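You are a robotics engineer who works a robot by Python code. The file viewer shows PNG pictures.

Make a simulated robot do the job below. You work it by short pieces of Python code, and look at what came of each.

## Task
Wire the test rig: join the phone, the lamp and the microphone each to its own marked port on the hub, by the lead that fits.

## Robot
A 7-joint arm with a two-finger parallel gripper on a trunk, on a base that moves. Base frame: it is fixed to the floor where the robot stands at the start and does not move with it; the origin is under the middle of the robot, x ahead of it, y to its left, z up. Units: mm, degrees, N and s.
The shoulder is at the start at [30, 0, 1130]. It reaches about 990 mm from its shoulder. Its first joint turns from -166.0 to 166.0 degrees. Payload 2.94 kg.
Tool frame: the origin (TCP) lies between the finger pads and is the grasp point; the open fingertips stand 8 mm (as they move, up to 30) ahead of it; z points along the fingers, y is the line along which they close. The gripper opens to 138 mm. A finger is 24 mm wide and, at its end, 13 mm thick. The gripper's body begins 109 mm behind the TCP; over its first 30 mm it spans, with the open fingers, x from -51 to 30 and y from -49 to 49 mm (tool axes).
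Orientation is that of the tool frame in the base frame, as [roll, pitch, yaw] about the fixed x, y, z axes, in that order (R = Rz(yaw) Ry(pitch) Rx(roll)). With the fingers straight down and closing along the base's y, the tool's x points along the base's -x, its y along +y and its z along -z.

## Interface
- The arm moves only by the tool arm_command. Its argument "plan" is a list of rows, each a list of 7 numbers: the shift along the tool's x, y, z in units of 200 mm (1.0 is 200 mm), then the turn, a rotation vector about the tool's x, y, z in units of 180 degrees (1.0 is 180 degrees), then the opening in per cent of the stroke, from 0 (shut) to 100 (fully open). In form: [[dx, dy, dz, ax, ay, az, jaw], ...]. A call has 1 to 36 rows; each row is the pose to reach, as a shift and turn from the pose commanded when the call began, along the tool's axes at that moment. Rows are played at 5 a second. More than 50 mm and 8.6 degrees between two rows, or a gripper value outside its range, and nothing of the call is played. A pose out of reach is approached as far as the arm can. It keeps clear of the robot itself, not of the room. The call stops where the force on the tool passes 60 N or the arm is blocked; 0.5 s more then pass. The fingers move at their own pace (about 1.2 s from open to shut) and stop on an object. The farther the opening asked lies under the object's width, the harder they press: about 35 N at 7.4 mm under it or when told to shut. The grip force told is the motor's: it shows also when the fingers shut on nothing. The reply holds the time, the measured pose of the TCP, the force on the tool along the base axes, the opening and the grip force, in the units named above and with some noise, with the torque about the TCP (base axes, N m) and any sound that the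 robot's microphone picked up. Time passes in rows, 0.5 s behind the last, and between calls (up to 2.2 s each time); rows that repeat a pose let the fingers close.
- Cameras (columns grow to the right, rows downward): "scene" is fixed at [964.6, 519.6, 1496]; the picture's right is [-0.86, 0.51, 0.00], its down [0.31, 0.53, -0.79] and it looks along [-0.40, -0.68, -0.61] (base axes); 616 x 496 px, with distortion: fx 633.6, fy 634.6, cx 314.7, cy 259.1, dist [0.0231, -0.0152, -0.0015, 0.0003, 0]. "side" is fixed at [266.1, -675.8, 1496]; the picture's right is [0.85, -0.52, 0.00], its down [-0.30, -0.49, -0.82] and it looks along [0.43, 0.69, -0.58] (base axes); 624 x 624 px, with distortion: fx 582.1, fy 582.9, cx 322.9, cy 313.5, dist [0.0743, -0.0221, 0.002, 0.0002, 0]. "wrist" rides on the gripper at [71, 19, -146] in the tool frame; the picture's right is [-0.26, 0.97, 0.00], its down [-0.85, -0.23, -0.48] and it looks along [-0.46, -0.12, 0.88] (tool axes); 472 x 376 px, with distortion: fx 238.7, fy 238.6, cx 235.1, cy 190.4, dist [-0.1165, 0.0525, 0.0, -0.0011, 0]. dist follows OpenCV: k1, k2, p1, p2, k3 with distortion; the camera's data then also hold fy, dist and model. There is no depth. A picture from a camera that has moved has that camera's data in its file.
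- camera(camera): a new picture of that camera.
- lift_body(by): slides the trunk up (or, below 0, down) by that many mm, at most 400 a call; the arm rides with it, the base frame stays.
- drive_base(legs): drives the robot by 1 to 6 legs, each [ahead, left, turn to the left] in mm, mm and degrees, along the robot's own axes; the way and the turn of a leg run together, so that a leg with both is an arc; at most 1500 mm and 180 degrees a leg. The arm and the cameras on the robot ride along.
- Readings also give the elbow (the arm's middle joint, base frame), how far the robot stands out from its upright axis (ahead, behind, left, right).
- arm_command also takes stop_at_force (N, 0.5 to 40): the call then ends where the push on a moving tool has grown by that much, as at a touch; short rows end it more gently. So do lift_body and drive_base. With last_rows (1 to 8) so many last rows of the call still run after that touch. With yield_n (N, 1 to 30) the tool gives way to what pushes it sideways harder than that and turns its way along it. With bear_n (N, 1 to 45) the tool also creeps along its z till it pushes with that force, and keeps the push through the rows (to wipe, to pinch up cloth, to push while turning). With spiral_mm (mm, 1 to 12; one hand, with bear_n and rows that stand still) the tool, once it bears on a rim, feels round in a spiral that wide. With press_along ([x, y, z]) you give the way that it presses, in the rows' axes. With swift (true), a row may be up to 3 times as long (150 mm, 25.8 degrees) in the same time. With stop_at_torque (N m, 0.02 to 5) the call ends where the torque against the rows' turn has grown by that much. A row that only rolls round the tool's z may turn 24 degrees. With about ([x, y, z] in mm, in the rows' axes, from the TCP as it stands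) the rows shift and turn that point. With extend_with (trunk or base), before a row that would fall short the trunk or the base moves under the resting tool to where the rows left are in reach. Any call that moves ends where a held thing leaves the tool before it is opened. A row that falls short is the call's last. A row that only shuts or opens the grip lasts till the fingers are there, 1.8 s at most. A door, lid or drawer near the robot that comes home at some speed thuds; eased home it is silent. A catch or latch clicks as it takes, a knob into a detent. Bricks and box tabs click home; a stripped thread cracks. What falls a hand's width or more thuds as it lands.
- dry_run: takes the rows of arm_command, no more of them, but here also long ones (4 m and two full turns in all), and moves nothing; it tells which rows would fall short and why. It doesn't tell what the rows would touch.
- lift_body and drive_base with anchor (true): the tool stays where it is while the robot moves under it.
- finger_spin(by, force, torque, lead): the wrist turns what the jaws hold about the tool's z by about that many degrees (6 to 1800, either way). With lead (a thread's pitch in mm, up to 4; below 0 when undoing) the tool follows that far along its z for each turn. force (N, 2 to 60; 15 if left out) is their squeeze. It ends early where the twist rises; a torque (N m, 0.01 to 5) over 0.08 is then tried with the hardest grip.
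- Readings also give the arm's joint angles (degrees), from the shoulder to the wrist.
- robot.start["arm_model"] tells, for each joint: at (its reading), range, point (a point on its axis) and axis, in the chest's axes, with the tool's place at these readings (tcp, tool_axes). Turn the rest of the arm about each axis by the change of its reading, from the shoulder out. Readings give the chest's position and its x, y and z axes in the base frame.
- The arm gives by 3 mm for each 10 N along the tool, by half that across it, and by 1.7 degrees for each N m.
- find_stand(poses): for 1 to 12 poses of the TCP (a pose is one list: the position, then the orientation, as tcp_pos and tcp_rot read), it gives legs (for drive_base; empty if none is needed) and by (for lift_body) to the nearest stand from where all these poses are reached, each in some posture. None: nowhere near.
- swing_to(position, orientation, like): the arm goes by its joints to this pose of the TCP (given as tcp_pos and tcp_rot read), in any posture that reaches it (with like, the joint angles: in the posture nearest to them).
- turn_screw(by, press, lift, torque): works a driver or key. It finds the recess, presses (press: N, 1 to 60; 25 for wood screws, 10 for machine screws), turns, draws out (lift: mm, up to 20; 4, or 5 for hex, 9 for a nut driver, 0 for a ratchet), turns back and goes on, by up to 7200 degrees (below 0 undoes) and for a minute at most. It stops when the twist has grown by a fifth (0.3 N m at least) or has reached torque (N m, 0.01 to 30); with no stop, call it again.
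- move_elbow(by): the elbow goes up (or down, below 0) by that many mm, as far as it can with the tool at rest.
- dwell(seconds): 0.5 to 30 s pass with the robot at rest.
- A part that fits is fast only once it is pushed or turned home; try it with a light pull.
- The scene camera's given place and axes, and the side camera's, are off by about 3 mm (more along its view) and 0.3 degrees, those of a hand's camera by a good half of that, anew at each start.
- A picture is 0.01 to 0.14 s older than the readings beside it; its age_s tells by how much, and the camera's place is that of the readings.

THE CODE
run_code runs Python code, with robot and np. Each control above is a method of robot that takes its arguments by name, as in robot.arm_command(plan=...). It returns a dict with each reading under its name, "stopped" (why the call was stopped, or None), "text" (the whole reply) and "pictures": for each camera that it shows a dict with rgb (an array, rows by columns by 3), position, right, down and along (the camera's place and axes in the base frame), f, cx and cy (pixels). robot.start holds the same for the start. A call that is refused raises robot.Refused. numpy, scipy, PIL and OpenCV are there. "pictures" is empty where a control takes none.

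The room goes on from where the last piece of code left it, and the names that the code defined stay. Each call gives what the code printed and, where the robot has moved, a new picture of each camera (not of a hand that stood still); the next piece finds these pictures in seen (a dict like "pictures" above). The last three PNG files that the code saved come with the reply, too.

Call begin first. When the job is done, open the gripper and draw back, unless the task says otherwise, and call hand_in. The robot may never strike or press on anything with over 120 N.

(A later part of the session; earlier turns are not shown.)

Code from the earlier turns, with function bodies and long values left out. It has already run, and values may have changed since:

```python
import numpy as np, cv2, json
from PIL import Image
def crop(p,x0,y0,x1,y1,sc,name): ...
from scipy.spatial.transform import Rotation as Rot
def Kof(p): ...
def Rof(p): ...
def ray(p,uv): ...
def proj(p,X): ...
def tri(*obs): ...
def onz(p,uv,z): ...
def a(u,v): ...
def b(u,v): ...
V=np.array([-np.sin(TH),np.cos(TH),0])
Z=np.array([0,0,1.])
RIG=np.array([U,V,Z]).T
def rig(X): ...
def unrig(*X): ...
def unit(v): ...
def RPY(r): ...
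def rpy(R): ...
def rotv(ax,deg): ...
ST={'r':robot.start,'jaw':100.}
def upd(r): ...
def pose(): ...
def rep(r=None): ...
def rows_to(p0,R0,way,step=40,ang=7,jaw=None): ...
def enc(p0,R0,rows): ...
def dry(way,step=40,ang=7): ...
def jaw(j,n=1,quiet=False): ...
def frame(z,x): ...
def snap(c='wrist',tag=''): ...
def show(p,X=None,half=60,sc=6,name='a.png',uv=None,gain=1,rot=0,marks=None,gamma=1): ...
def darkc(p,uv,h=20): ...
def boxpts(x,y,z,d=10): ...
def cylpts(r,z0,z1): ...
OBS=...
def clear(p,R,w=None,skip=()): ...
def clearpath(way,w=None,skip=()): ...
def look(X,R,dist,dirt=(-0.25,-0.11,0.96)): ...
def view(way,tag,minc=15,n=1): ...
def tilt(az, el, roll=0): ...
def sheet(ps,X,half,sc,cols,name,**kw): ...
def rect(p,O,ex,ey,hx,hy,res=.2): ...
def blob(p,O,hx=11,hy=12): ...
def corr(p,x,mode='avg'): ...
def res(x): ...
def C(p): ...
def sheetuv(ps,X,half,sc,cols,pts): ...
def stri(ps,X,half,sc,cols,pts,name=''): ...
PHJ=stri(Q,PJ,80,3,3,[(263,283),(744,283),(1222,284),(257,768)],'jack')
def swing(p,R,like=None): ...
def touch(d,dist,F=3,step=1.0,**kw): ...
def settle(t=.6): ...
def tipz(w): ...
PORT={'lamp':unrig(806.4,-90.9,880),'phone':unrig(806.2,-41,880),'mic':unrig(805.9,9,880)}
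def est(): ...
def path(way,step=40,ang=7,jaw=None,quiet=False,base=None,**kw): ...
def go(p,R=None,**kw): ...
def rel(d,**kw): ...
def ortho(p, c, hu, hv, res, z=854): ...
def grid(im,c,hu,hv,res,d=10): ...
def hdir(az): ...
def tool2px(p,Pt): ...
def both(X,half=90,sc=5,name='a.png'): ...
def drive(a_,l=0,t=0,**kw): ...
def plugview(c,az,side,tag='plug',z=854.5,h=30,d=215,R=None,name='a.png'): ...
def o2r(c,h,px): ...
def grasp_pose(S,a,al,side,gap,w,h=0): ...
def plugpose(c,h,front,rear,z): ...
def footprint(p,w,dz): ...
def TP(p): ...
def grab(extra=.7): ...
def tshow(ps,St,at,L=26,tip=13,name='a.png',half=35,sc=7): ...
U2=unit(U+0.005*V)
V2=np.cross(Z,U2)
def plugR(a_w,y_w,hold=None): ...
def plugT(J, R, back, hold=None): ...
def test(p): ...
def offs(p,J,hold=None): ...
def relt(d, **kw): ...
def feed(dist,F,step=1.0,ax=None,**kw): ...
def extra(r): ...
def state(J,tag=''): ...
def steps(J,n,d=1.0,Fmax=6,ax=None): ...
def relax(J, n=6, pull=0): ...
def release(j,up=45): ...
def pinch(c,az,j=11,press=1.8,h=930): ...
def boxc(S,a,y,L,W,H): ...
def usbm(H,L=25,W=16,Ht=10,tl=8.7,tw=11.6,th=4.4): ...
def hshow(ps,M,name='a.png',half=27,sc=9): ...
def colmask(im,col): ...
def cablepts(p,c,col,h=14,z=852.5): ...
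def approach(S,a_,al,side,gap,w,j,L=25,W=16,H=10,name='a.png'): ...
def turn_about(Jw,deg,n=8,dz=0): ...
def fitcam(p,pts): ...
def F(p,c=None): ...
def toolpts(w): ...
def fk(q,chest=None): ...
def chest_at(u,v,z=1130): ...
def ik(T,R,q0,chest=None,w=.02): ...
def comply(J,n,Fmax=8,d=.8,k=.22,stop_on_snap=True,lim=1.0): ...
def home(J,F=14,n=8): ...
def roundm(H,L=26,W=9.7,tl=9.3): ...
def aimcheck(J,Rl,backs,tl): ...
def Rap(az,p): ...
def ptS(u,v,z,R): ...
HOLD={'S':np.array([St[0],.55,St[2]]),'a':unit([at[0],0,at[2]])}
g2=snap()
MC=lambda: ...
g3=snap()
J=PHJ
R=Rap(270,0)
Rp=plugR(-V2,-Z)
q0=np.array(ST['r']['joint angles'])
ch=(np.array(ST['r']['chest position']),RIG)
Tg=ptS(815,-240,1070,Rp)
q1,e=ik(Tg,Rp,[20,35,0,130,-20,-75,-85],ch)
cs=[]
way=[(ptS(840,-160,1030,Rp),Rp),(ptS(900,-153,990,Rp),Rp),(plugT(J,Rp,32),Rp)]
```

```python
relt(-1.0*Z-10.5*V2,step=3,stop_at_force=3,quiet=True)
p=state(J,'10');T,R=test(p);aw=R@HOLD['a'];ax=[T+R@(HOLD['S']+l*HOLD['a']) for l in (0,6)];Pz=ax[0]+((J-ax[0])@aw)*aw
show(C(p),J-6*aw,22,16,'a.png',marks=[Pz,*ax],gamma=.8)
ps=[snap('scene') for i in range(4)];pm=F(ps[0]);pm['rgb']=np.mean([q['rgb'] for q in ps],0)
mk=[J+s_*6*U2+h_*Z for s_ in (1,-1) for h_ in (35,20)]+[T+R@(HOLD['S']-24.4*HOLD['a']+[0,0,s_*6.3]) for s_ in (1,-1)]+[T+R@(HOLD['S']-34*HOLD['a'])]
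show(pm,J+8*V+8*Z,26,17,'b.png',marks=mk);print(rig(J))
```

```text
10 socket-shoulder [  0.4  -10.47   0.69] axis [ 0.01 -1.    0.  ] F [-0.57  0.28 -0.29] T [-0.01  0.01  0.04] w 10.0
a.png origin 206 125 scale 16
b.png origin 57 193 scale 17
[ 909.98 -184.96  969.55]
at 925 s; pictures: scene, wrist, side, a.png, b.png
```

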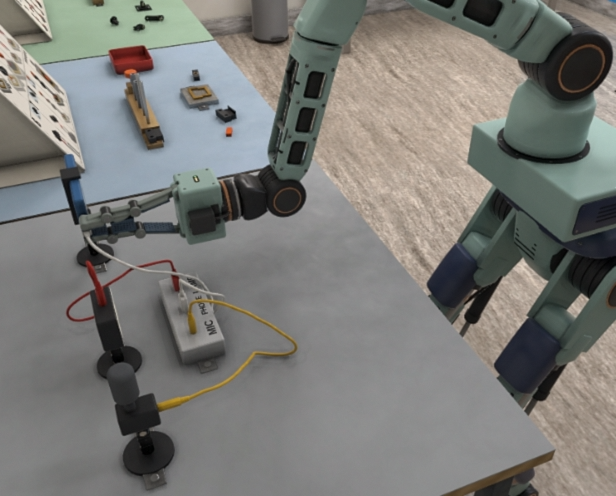

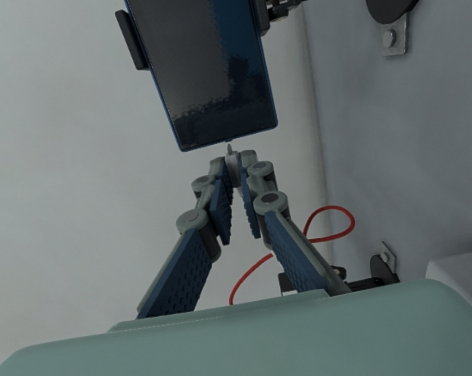

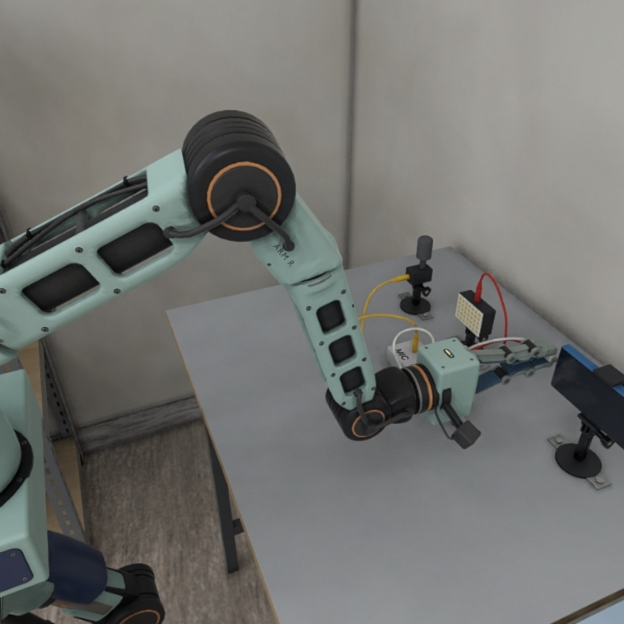

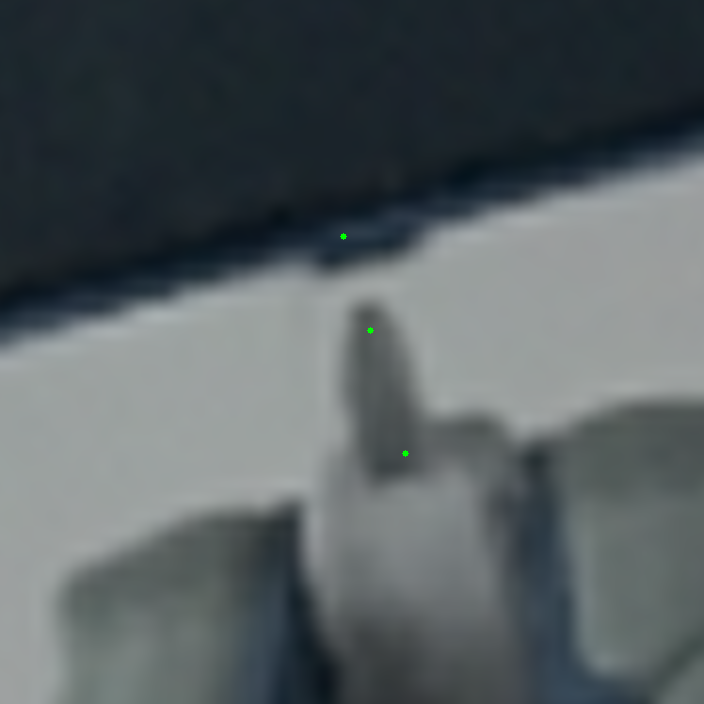

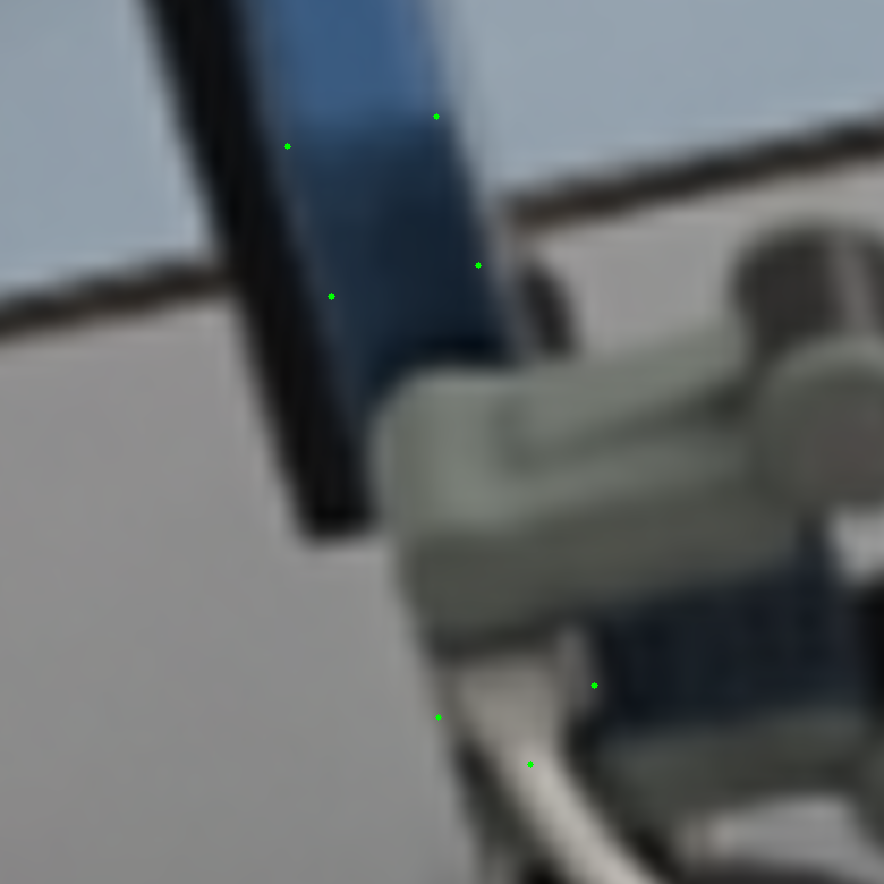

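```python
relt(-0.5*Z,quiet=True)
comply(J,11,Fmax=5,d=.9);p=state(J);show(C(p),J-6*aw,22,16,'a.png',gamma=.8)
```

```text
0 mv [ 0.01 -0.9   0.  ] gap [ 0.11 -8.86  0.2 ] F [-0.16 -0.11 -0.17] T [-0.    0.02  0.02] w 10.0 
1 mv [ 0.01 -0.9   0.  ] gap [ 0.13 -8.96  0.1 ] F [-0.22 -0.02  0.05] T [ 0.01 -0.04  0.  ] w 10.0 
2 mv [ 0.01 -0.9   0.  ] gap [ 0.08 -7.95  0.5 ] F [ 0.31  0.15 -0.13] T [ 0.   -0.02  0.03] w 10.0 
3 mv [ 0.01 -0.9   0.  ] gap [-0.08 -7.19  1.67] F [ 0.31 -0.07 -0.63] T [0.04 0.04 0.01] w 10.0 
4 mv [ 0.07 -0.9  -0.13] gap [ 0.26 -6.74  1.74] F [ 0.6   1.22 -0.42] T [-0.01 -0.01  0.06] w 10.0 
5 mv [ 0.13 -0.9  -0.09] gap [ 0.39 -6.92  1.84] F [-0.04  2.03 -0.1 ] T [-0.02 -0.03  0.1 ] w 10.0 
6 mv [-0.  -0.9  0. ] gap [ 0.18 -5.91  1.27] F [-0.22  3.74 -1.37] T [0.04 0.02 0.11] w 10.0 
7 mv [-0.04 -0.9  -0.29] gap [ 0.13 -5.75  1.27] F [ 0.01  3.99 -1.24] T [0.03 0.03 0.13] w 10.0 
8 mv [ 0.01 -0.9  -0.26] gap [ 0.16 -5.48  1.28] F [ 0.09  5.12 -0.31] T [ 0.02 -0.01  0.08] w 10.0 
9 mv [0. 0. 0.] gap [ 0.16 -5.48  1.28] F [-0.02  5.45  0.06] T [-0.02 -0.01  0.17] w 10.0 
10 mv [0. 0. 0.] gap [ 0.16 -5.48  1.28] F [0.16 5.42 0.02] T [0.01 0.01 0.11] w 10.0 
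 socket-shoulder [ 0.49 -5.23  1.99] axis [ 0.01 -1.    0.  ] F [ 0.44  5.03 -0.07] T [0.   0.04 0.13] w 10.0
a.png origin 206 132 scale 16
at 936 s; pictures: scene, wrist, side, a.png
```

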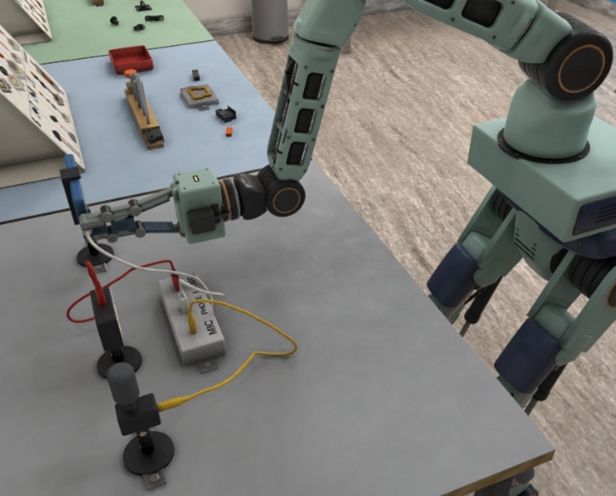

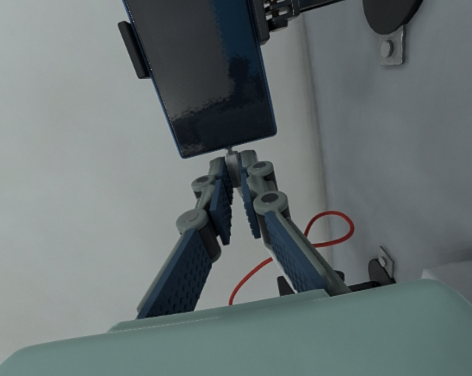

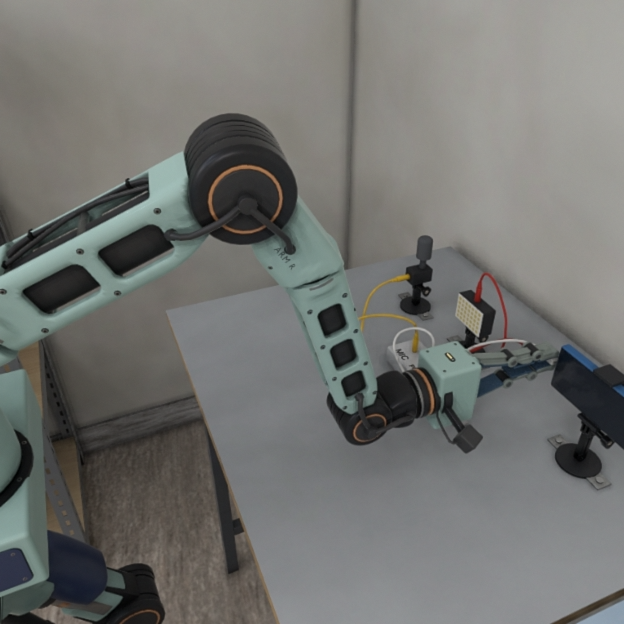

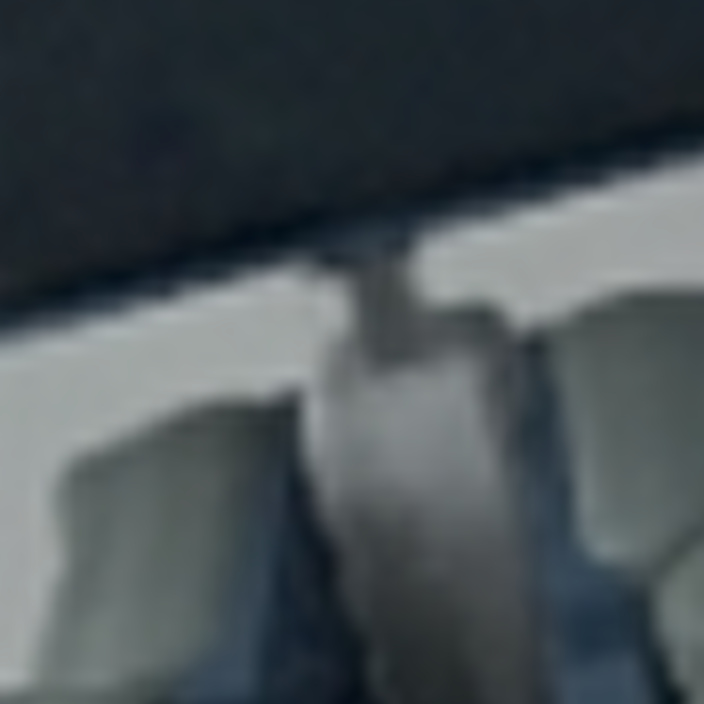

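```python
comply(J,12,Fmax=13,d=.9);p=state(J);show(C(p),J-6*aw,22,16,'a.png',gamma=.8)
```

```text
0 mv [ 0.01 -0.9   0.  ] gap [-0.49 -3.86  1.98] F [-0.76  6.46  0.15] T [-0.02 -0.02  0.15] w 10.0 
1 mv [-0.15 -0.9   0.04] gap [-0.5  -3.76  1.98] F [0.86 6.71 0.3 ] T [0.01 0.02 0.2 ] w 10.0 
2 mv [ 0.2  -0.9   0.07] gap [-0.58 -3.4   1.98] F [ 0.08  7.89 -0.09] T [0.01 0.   0.22] w 10.0 
3 mv [ 0.01 -0.9   0.  ] gap [-0.58 -3.4   1.98] F [0.17 8.36 0.13] T [ 0.01 -0.01  0.21] w 10.0 
4 mv [ 0.01 -0.9   0.  ] gap [-1.12 -2.95  1.18] F [-0.62  9.67  0.07] T [-0.02 -0.01  0.23] w 10.0 
5 mv [ 0.01 -0.9   0.  ] gap [-1.12 -2.95  1.18] F [-1.09  9.69  0.38] T [0.01 0.   0.2 ] w 10.0 
6 mv [-0.21 -0.9   0.09] gap [-1.06 -2.87  1.18] F [ 0.81  9.72 -0.21] T [-0.01 -0.01  0.27] w 10.0 
7 mv [ 0.22 -0.9  -0.04] gap [-1.14 -2.51  1.13] F [ 0.14 10.48  0.1 ] T [-0.02 -0.02  0.28] w 10.0 
   >> heard: snap
8 mv [ 0.01 -0.9   0.01] gap [0.09 0.57 1.45] F [0.65 9.1  0.13] T [0.03 0.   0.2 ] w 10.0 
 socket-shoulder [0.14 0.44 2.15] axis [ 0.01 -1.    0.01] F [0.9  8.73 0.1 ] T [-0.01 -0.01  0.23] w 10.0
a.png origin 208 140 scale 16
at 946 s; pictures: scene, wrist, side, a.png
```

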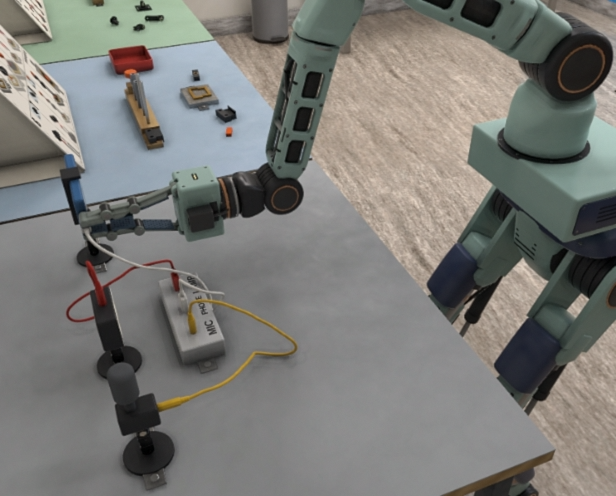

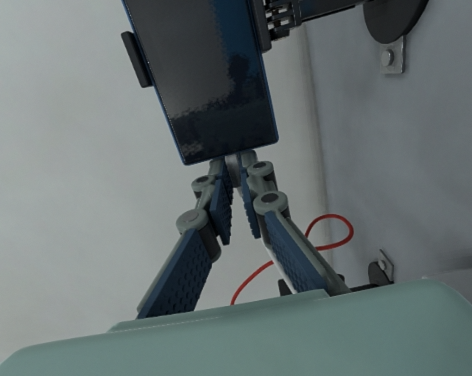

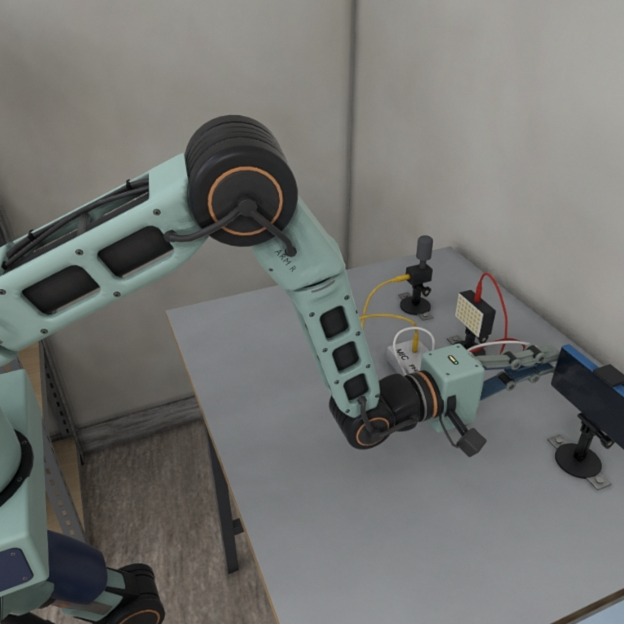

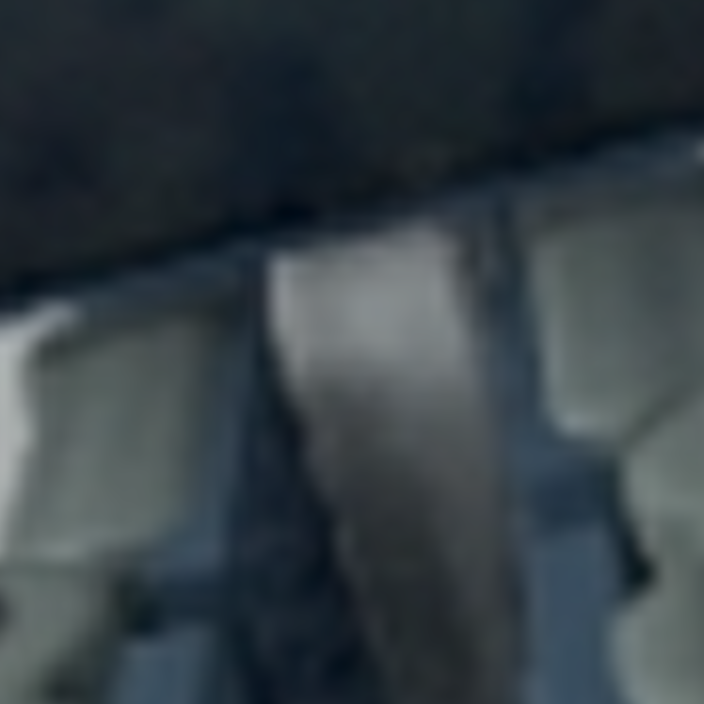

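```python
home(J);relax(J,n=10);relax(J,pull=3);p=state(J,'pull');relax(J,pull=-1,n=5);show(C(p),J-6*aw,22,16,'a.png',gamma=.8)
```

```text
0 mv [ 0.16 -1.   -0.02] gap [0.05 0.63 1.35] F [0.95 9.71 0.19] T [0.   0.   0.22] w 10.0 
0 mv [ 0.2 -1.   0. ] gap [0.   0.55 1.35] F [ 1.4  10.72  0.06] T [ 0.   -0.02  0.27] w 10.0 
0 mv [ 0.48 -0.99  0.1 ] gap [0.07 0.52 1.34] F [ 0.29 12.42 -0.39] T [-0.02  0.01  0.26] w 10.0 
0 mv [ 0.02 -1.    0.  ] gap [0.07 0.52 1.34] F [ 0.04 12.33 -0.16] T [ 0.01 -0.01  0.28] w 10.0 
0 mv [ 0.02 -1.    0.  ] gap [0.09 0.66 1.5 ] F [-0.76 14.07 -1.27] T [-0.01  0.02  0.24] w 10.0 
  relax F [-1.18 14.14 -1.12] gap [0.09 0.66 1.5 ]
  relax F [-1.56 13.15  0.68] gap [-0.01  0.65  1.39]
  relax F [-0.46 11.12  0.31] gap [0.03 0.59 1.38]
  relax F [1.23 9.89 0.23] gap [0.05 0.62 1.38]
  relax F [-0.53  8.06  0.13] gap [0.04 0.63 1.35]
  relax F [0.53 6.19 0.22] gap [-0.03  0.65  1.31]
  relax F [0.18 4.8  0.04] gap [0.01 0.6  1.41]
  relax F [-0.83  3.69  0.05] gap [0.03 0.63 1.44]
  relax F [0.46 1.66 0.12] gap [-0.02  0.7   1.45]
  relax F [ 0.35  0.96 -0.09] gap [-0.02  0.7   1.45]
  relax F [ 0.35  0.21 -0.03] gap [-0.02  0.7   1.45]
  relax F [ 0.16  0.55 -0.22] gap [-0.02  0.7   1.45]
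  relax F [-1.37 -3.2   0.08] gap [-0.02  0.7   1.41]
  relax F [-1.35 -2.83  0.07] gap [-0.01  0.6   1.41]
  relax F [ 0.33 -3.44 -0.06] gap [-0.02  0.7   1.41]
pull socket-shoulder [0.02 0.07 1.94] axis [-0.01 -1.    0.01] F [ 0.4  -3.85  0.03] T [-0.02 -0.01 -0.04] w 10.0
  relax F [ 0.54 -3.71 -0.07] gap [-0.02  0.7   1.41]
  relax F [-0.6  -2.25  0.1 ] gap [-0.05  0.66  1.41]
  relax F [-1.18 -2.03  0.01] gap [-0.05  0.66  1.41]
  relax F [-2.18 -0.06  0.02] gap [0.02 0.64 1.41]
  relax F [1.02 1.74 0.01] gap [-0.02  0.7   1.39]
a.png origin 208 139 scale 16
at 973 s; pictures: scene, wrist, side, a.png
```

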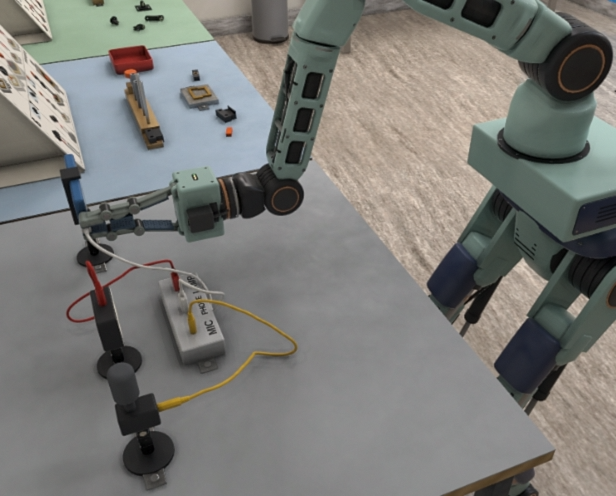

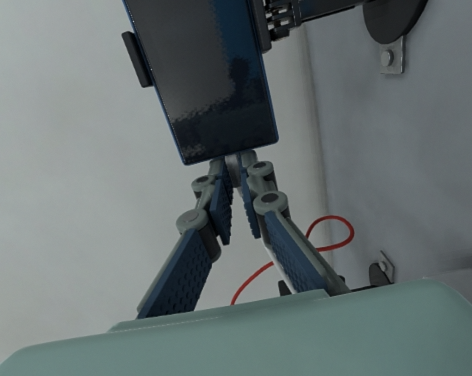

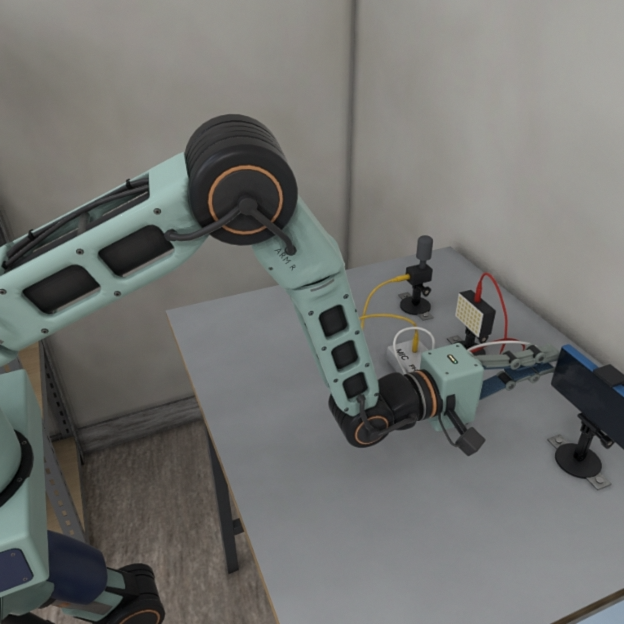

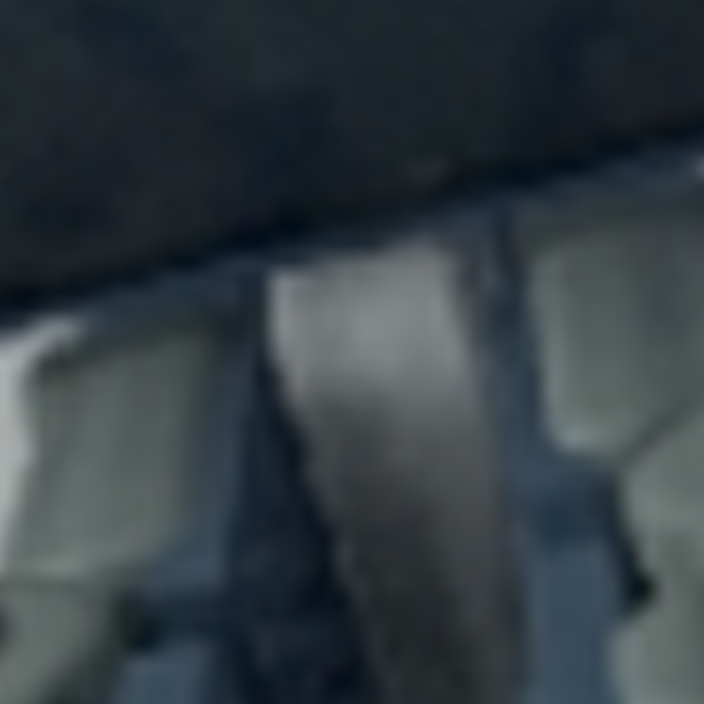

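```python
release(15,80);both(J+30*V-10*Z,60,6,'b.png')
```

```text
open 20.6 [-0.06  0.3  -0.05]
t 978.5 pos [774.1, -283.4, 968.2] rig [ 806.9  -168.69  968.2 ] rot [-89.9, -0.3, -100.2] F [0.9, -0.7, 0.9] T [-0.01, 0.0, -0.02] w 20.6 g 0.1 q [12.0, 54.6, 1.8, 121.2, -8.9, -85.8, -91.1]
at 979 s; pictures: scene, wrist, side, b.png
```

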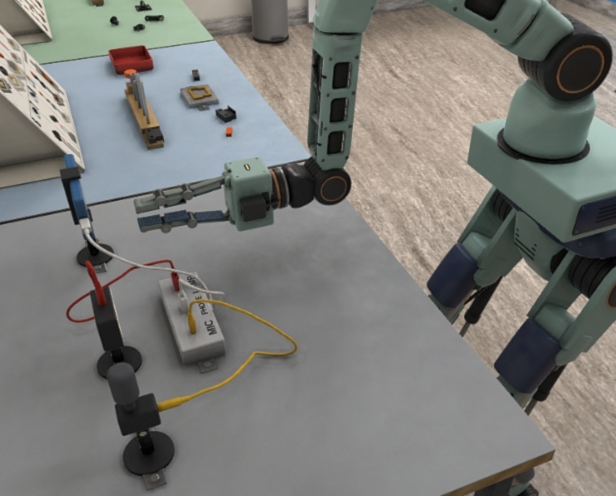

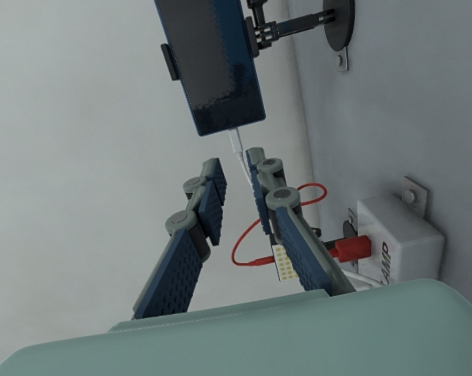

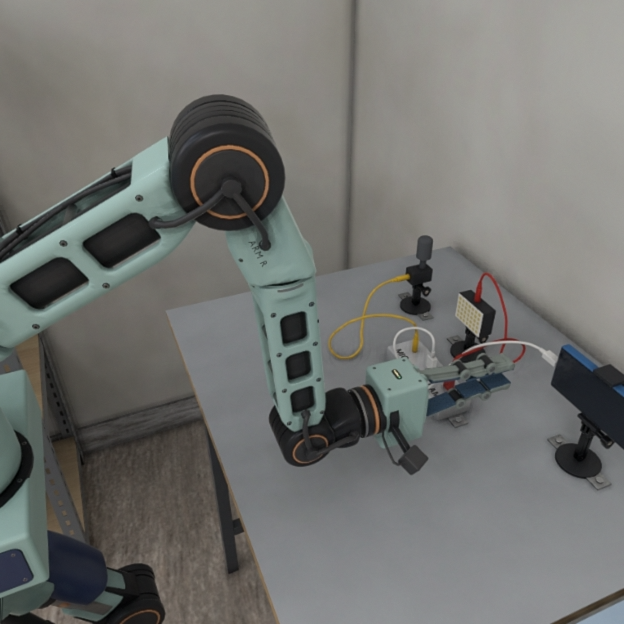

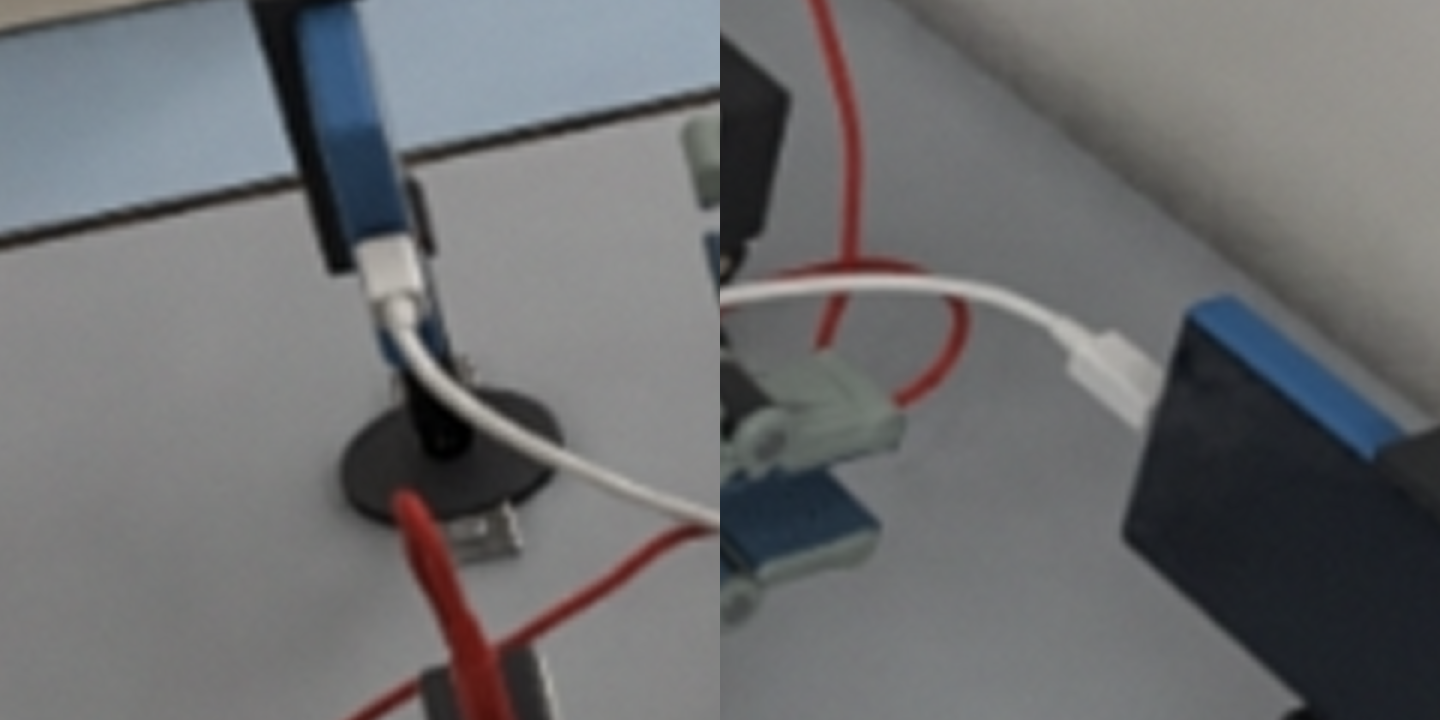

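```python
OBS['whA']=((740,915),(-150,20),(870,990))
p0,R0=pose();way=[(unrig(795,-200,1000),R0),(unrig(770,-200,1150),R0)]
print(dry(way),clearpath(way,21));path(way,step=15)
Rv=tilt(0,60);way=[(unrig(730,-100,1130),Rv)]
print(dry(way),clearpath(way,138));path(way,step=20,ang=5);jaw(100,3)
upd(robot.dwell(seconds=5))
def avg(c,n=4):
    ps=[snap(c) for i in range(n)];pm=F(ps[0]) if c!='wrist' else C(ps[0]);pm['rgb']=np.mean([q['rgb'] for q in ps],0);return pm
sa,sb=avg('scene'),avg('side')
pts=[PORT['phone']+15*Z,PHJ+10*V,unrig(909,0,975),unrig(865,160,920)]
Image.fromarray(np.vstack([np.hstack([show(s_,X,38,5,None) for X in pts]) for s_ in (sa,sb)])).save('a.png')
```

```text
every row is in reach ((10.3, 'fing2', 'whA'), 0, 15)
t 982.0 pos [733.7, -310.1, 1151.5] rig [ 770.78 -200.94 1151.5 ] rot [-89.9, -0.3, -100.2] F [-0.3, -0.1, -0.9] T [-0.03, 0.04, 0.01] w 20.6 g 0.0 q [14.3, 22.1, -2.7, 133.2, -16.1, -66.5, -82.7]  
every row is in reach ((70.2, 'fing2', 'whA'), 3, 19)
t 986.1 pos [706.4, -204.9, 1130.5] rig [ 728.58 -100.78 1130.5 ] rot [179.6, 59.9, 171.4] F [0.2, -0.5, -0.5] T [-0.02, 0.0, -0.01] w 20.6 g 0.1 q [16.3, 3.5, 15.2, 131.9, -2.0, -15.2, 0.8]  
t 987.9 pos [706.5, -204.9, 1130.3] rig [ 728.68 -100.77 1130.3 ] rot [179.6, 59.9, 171.5] F [0.1, 0.1, -1.2] T [0.01, -0.02, -0.02] w 137.5 g 0.0 q [16.3, 3.5, 15.2, 131.9, -2.1, -15.2, 0.9]
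at 993 s; pictures: scene, wrist, side, a.png
```

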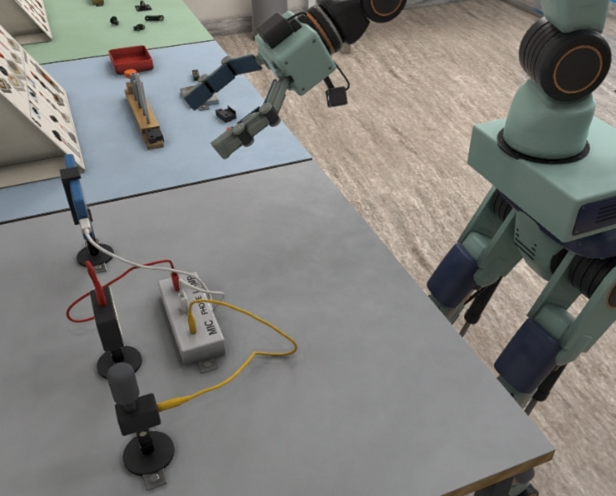

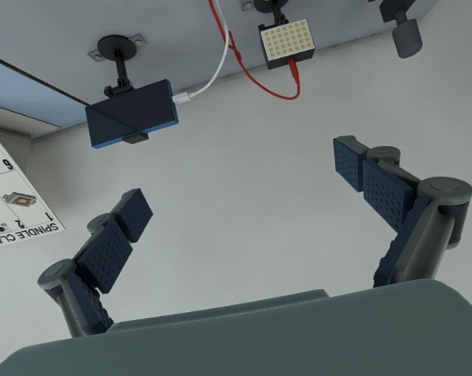

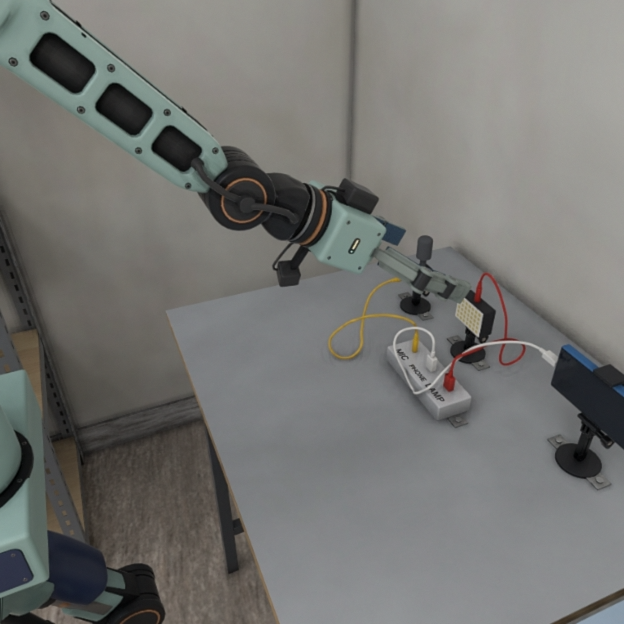

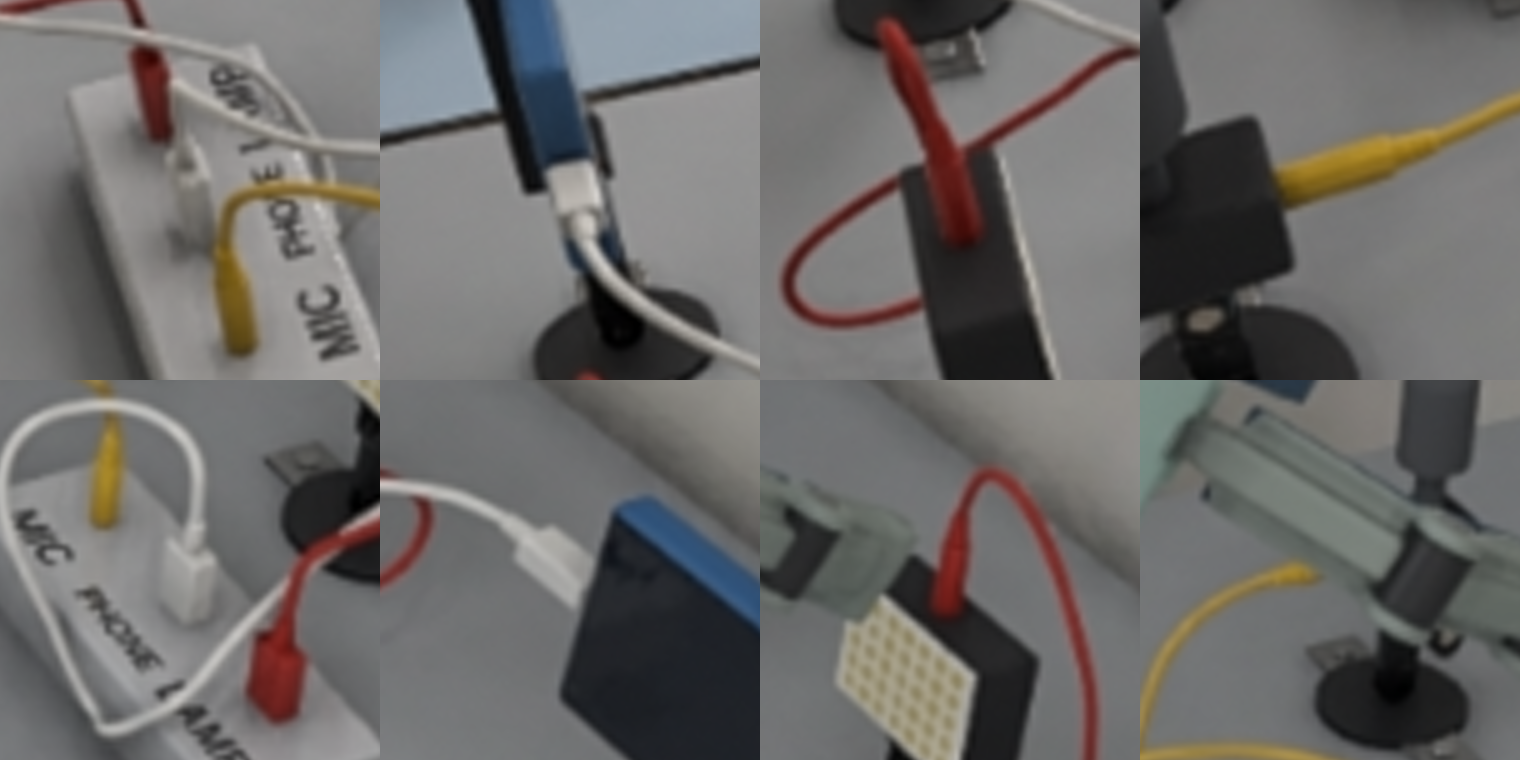

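```python
rel([0,0,60],quiet=True);drive(-130);upd(robot.dwell(seconds=2));rep()
sa,sb=avg('scene'),avg('side');P0=robot.start['pictures']
im1=np.hstack([P0['scene']['rgb'],sa['rgb'].astype(np.uint8)]);im2=np.hstack([P0['side']['rgb'],sb['rgb'].astype(np.uint8)])
Image.fromarray(im1).save('a.png');Image.fromarray(im2).save('b.png')
Image.fromarray(np.hstack([show(sb,unrig(840,-20,920),130,4,None)])).save('c.png')
```

```text
drive -130 0 took 1.1 None [  6.02 -93.91   0.  ] -8.0
t 997.6 pos [576.2, -187.3, 1189.0] rig [ 597.2  -102.16 1189.  ] rot [179.6, 59.9, 171.4] F [-0.7, 0.0, -0.5] T [0.01, -0.01, -0.01] w 137.5 g 0.1 q [11.7, -2.7, 9.8, 127.0, -24.0, -4.7, 23.6]
at 998 s; pictures: scene, wrist, side, a.png, b.png, c.png
```

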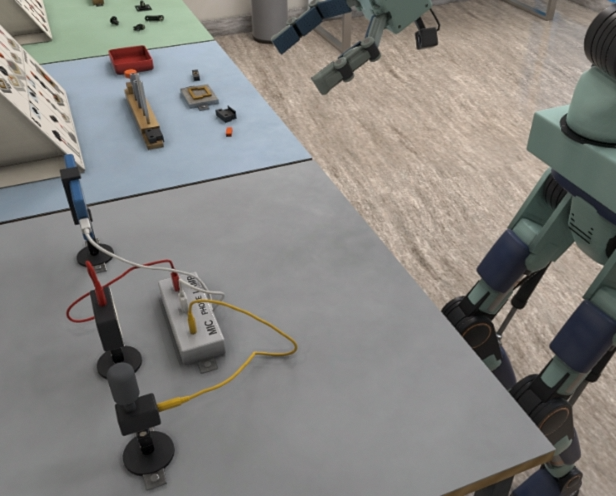

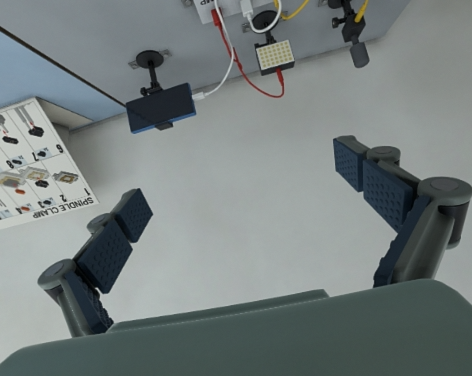

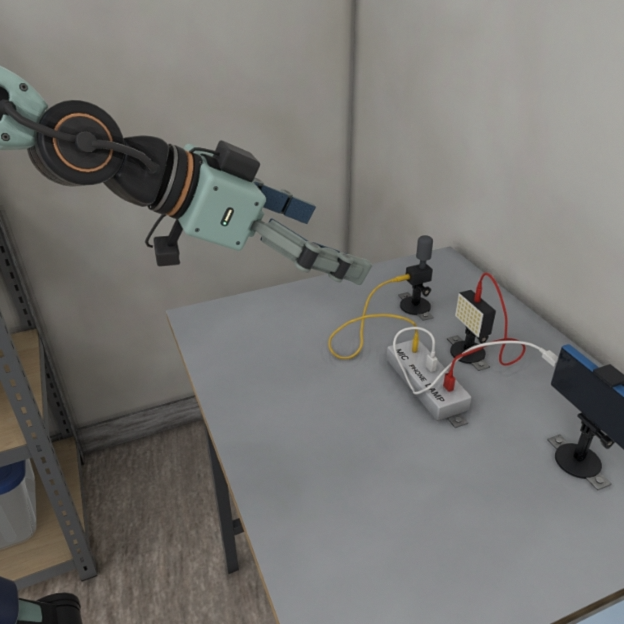

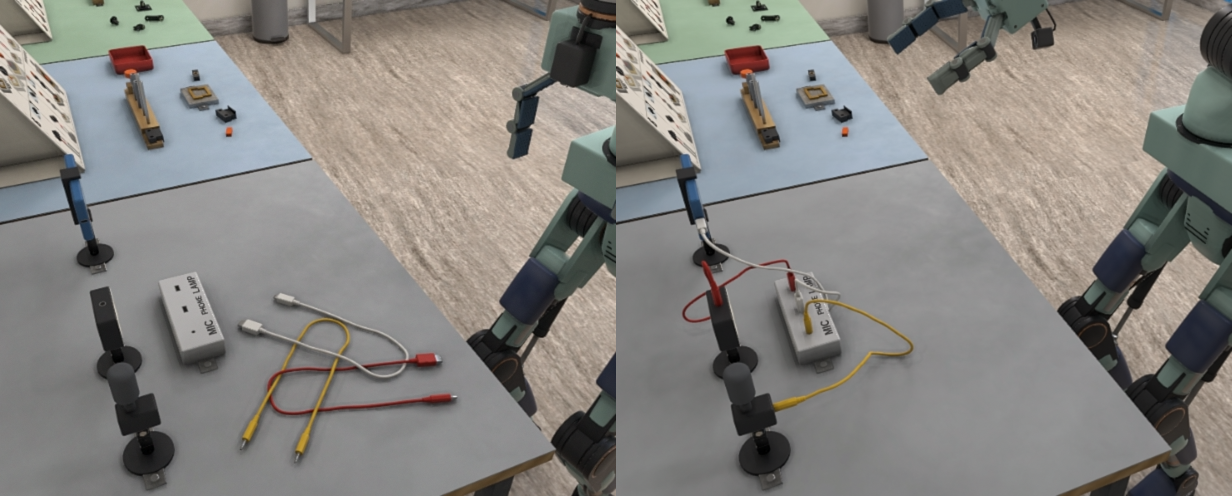

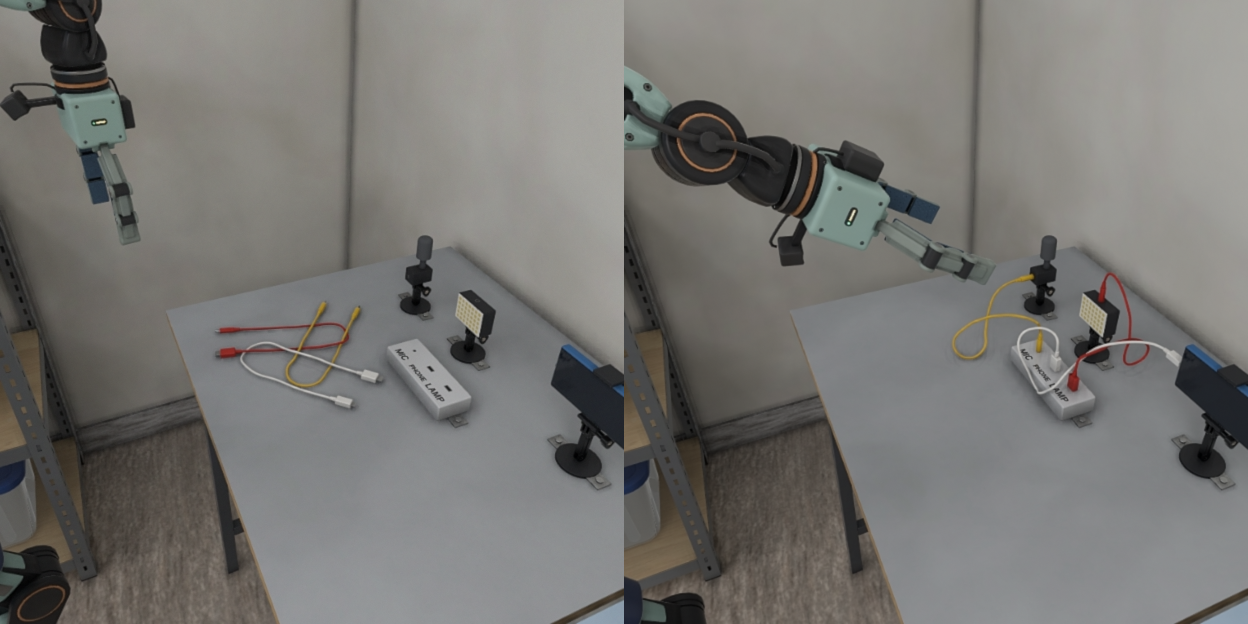

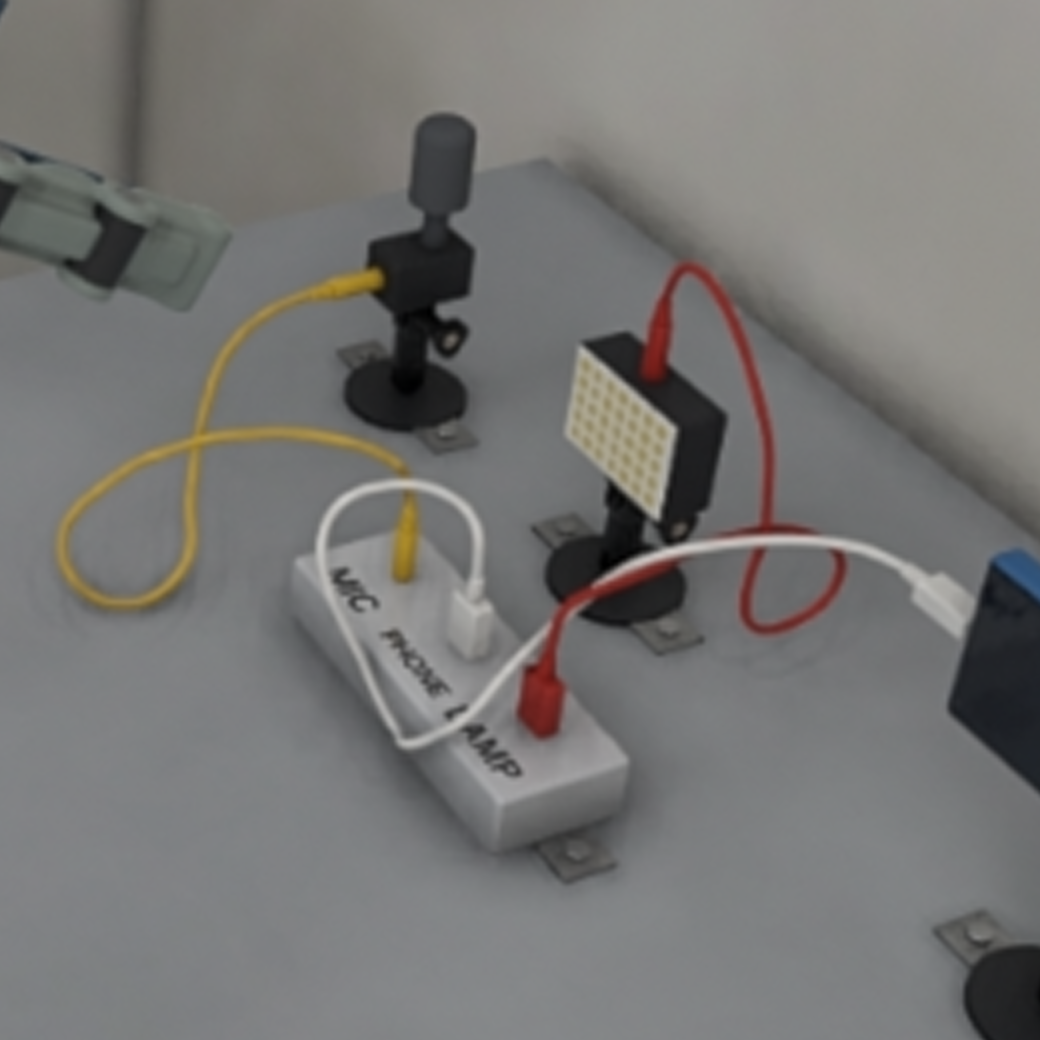

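Request:
hand_in()

```text
Handed in.
```

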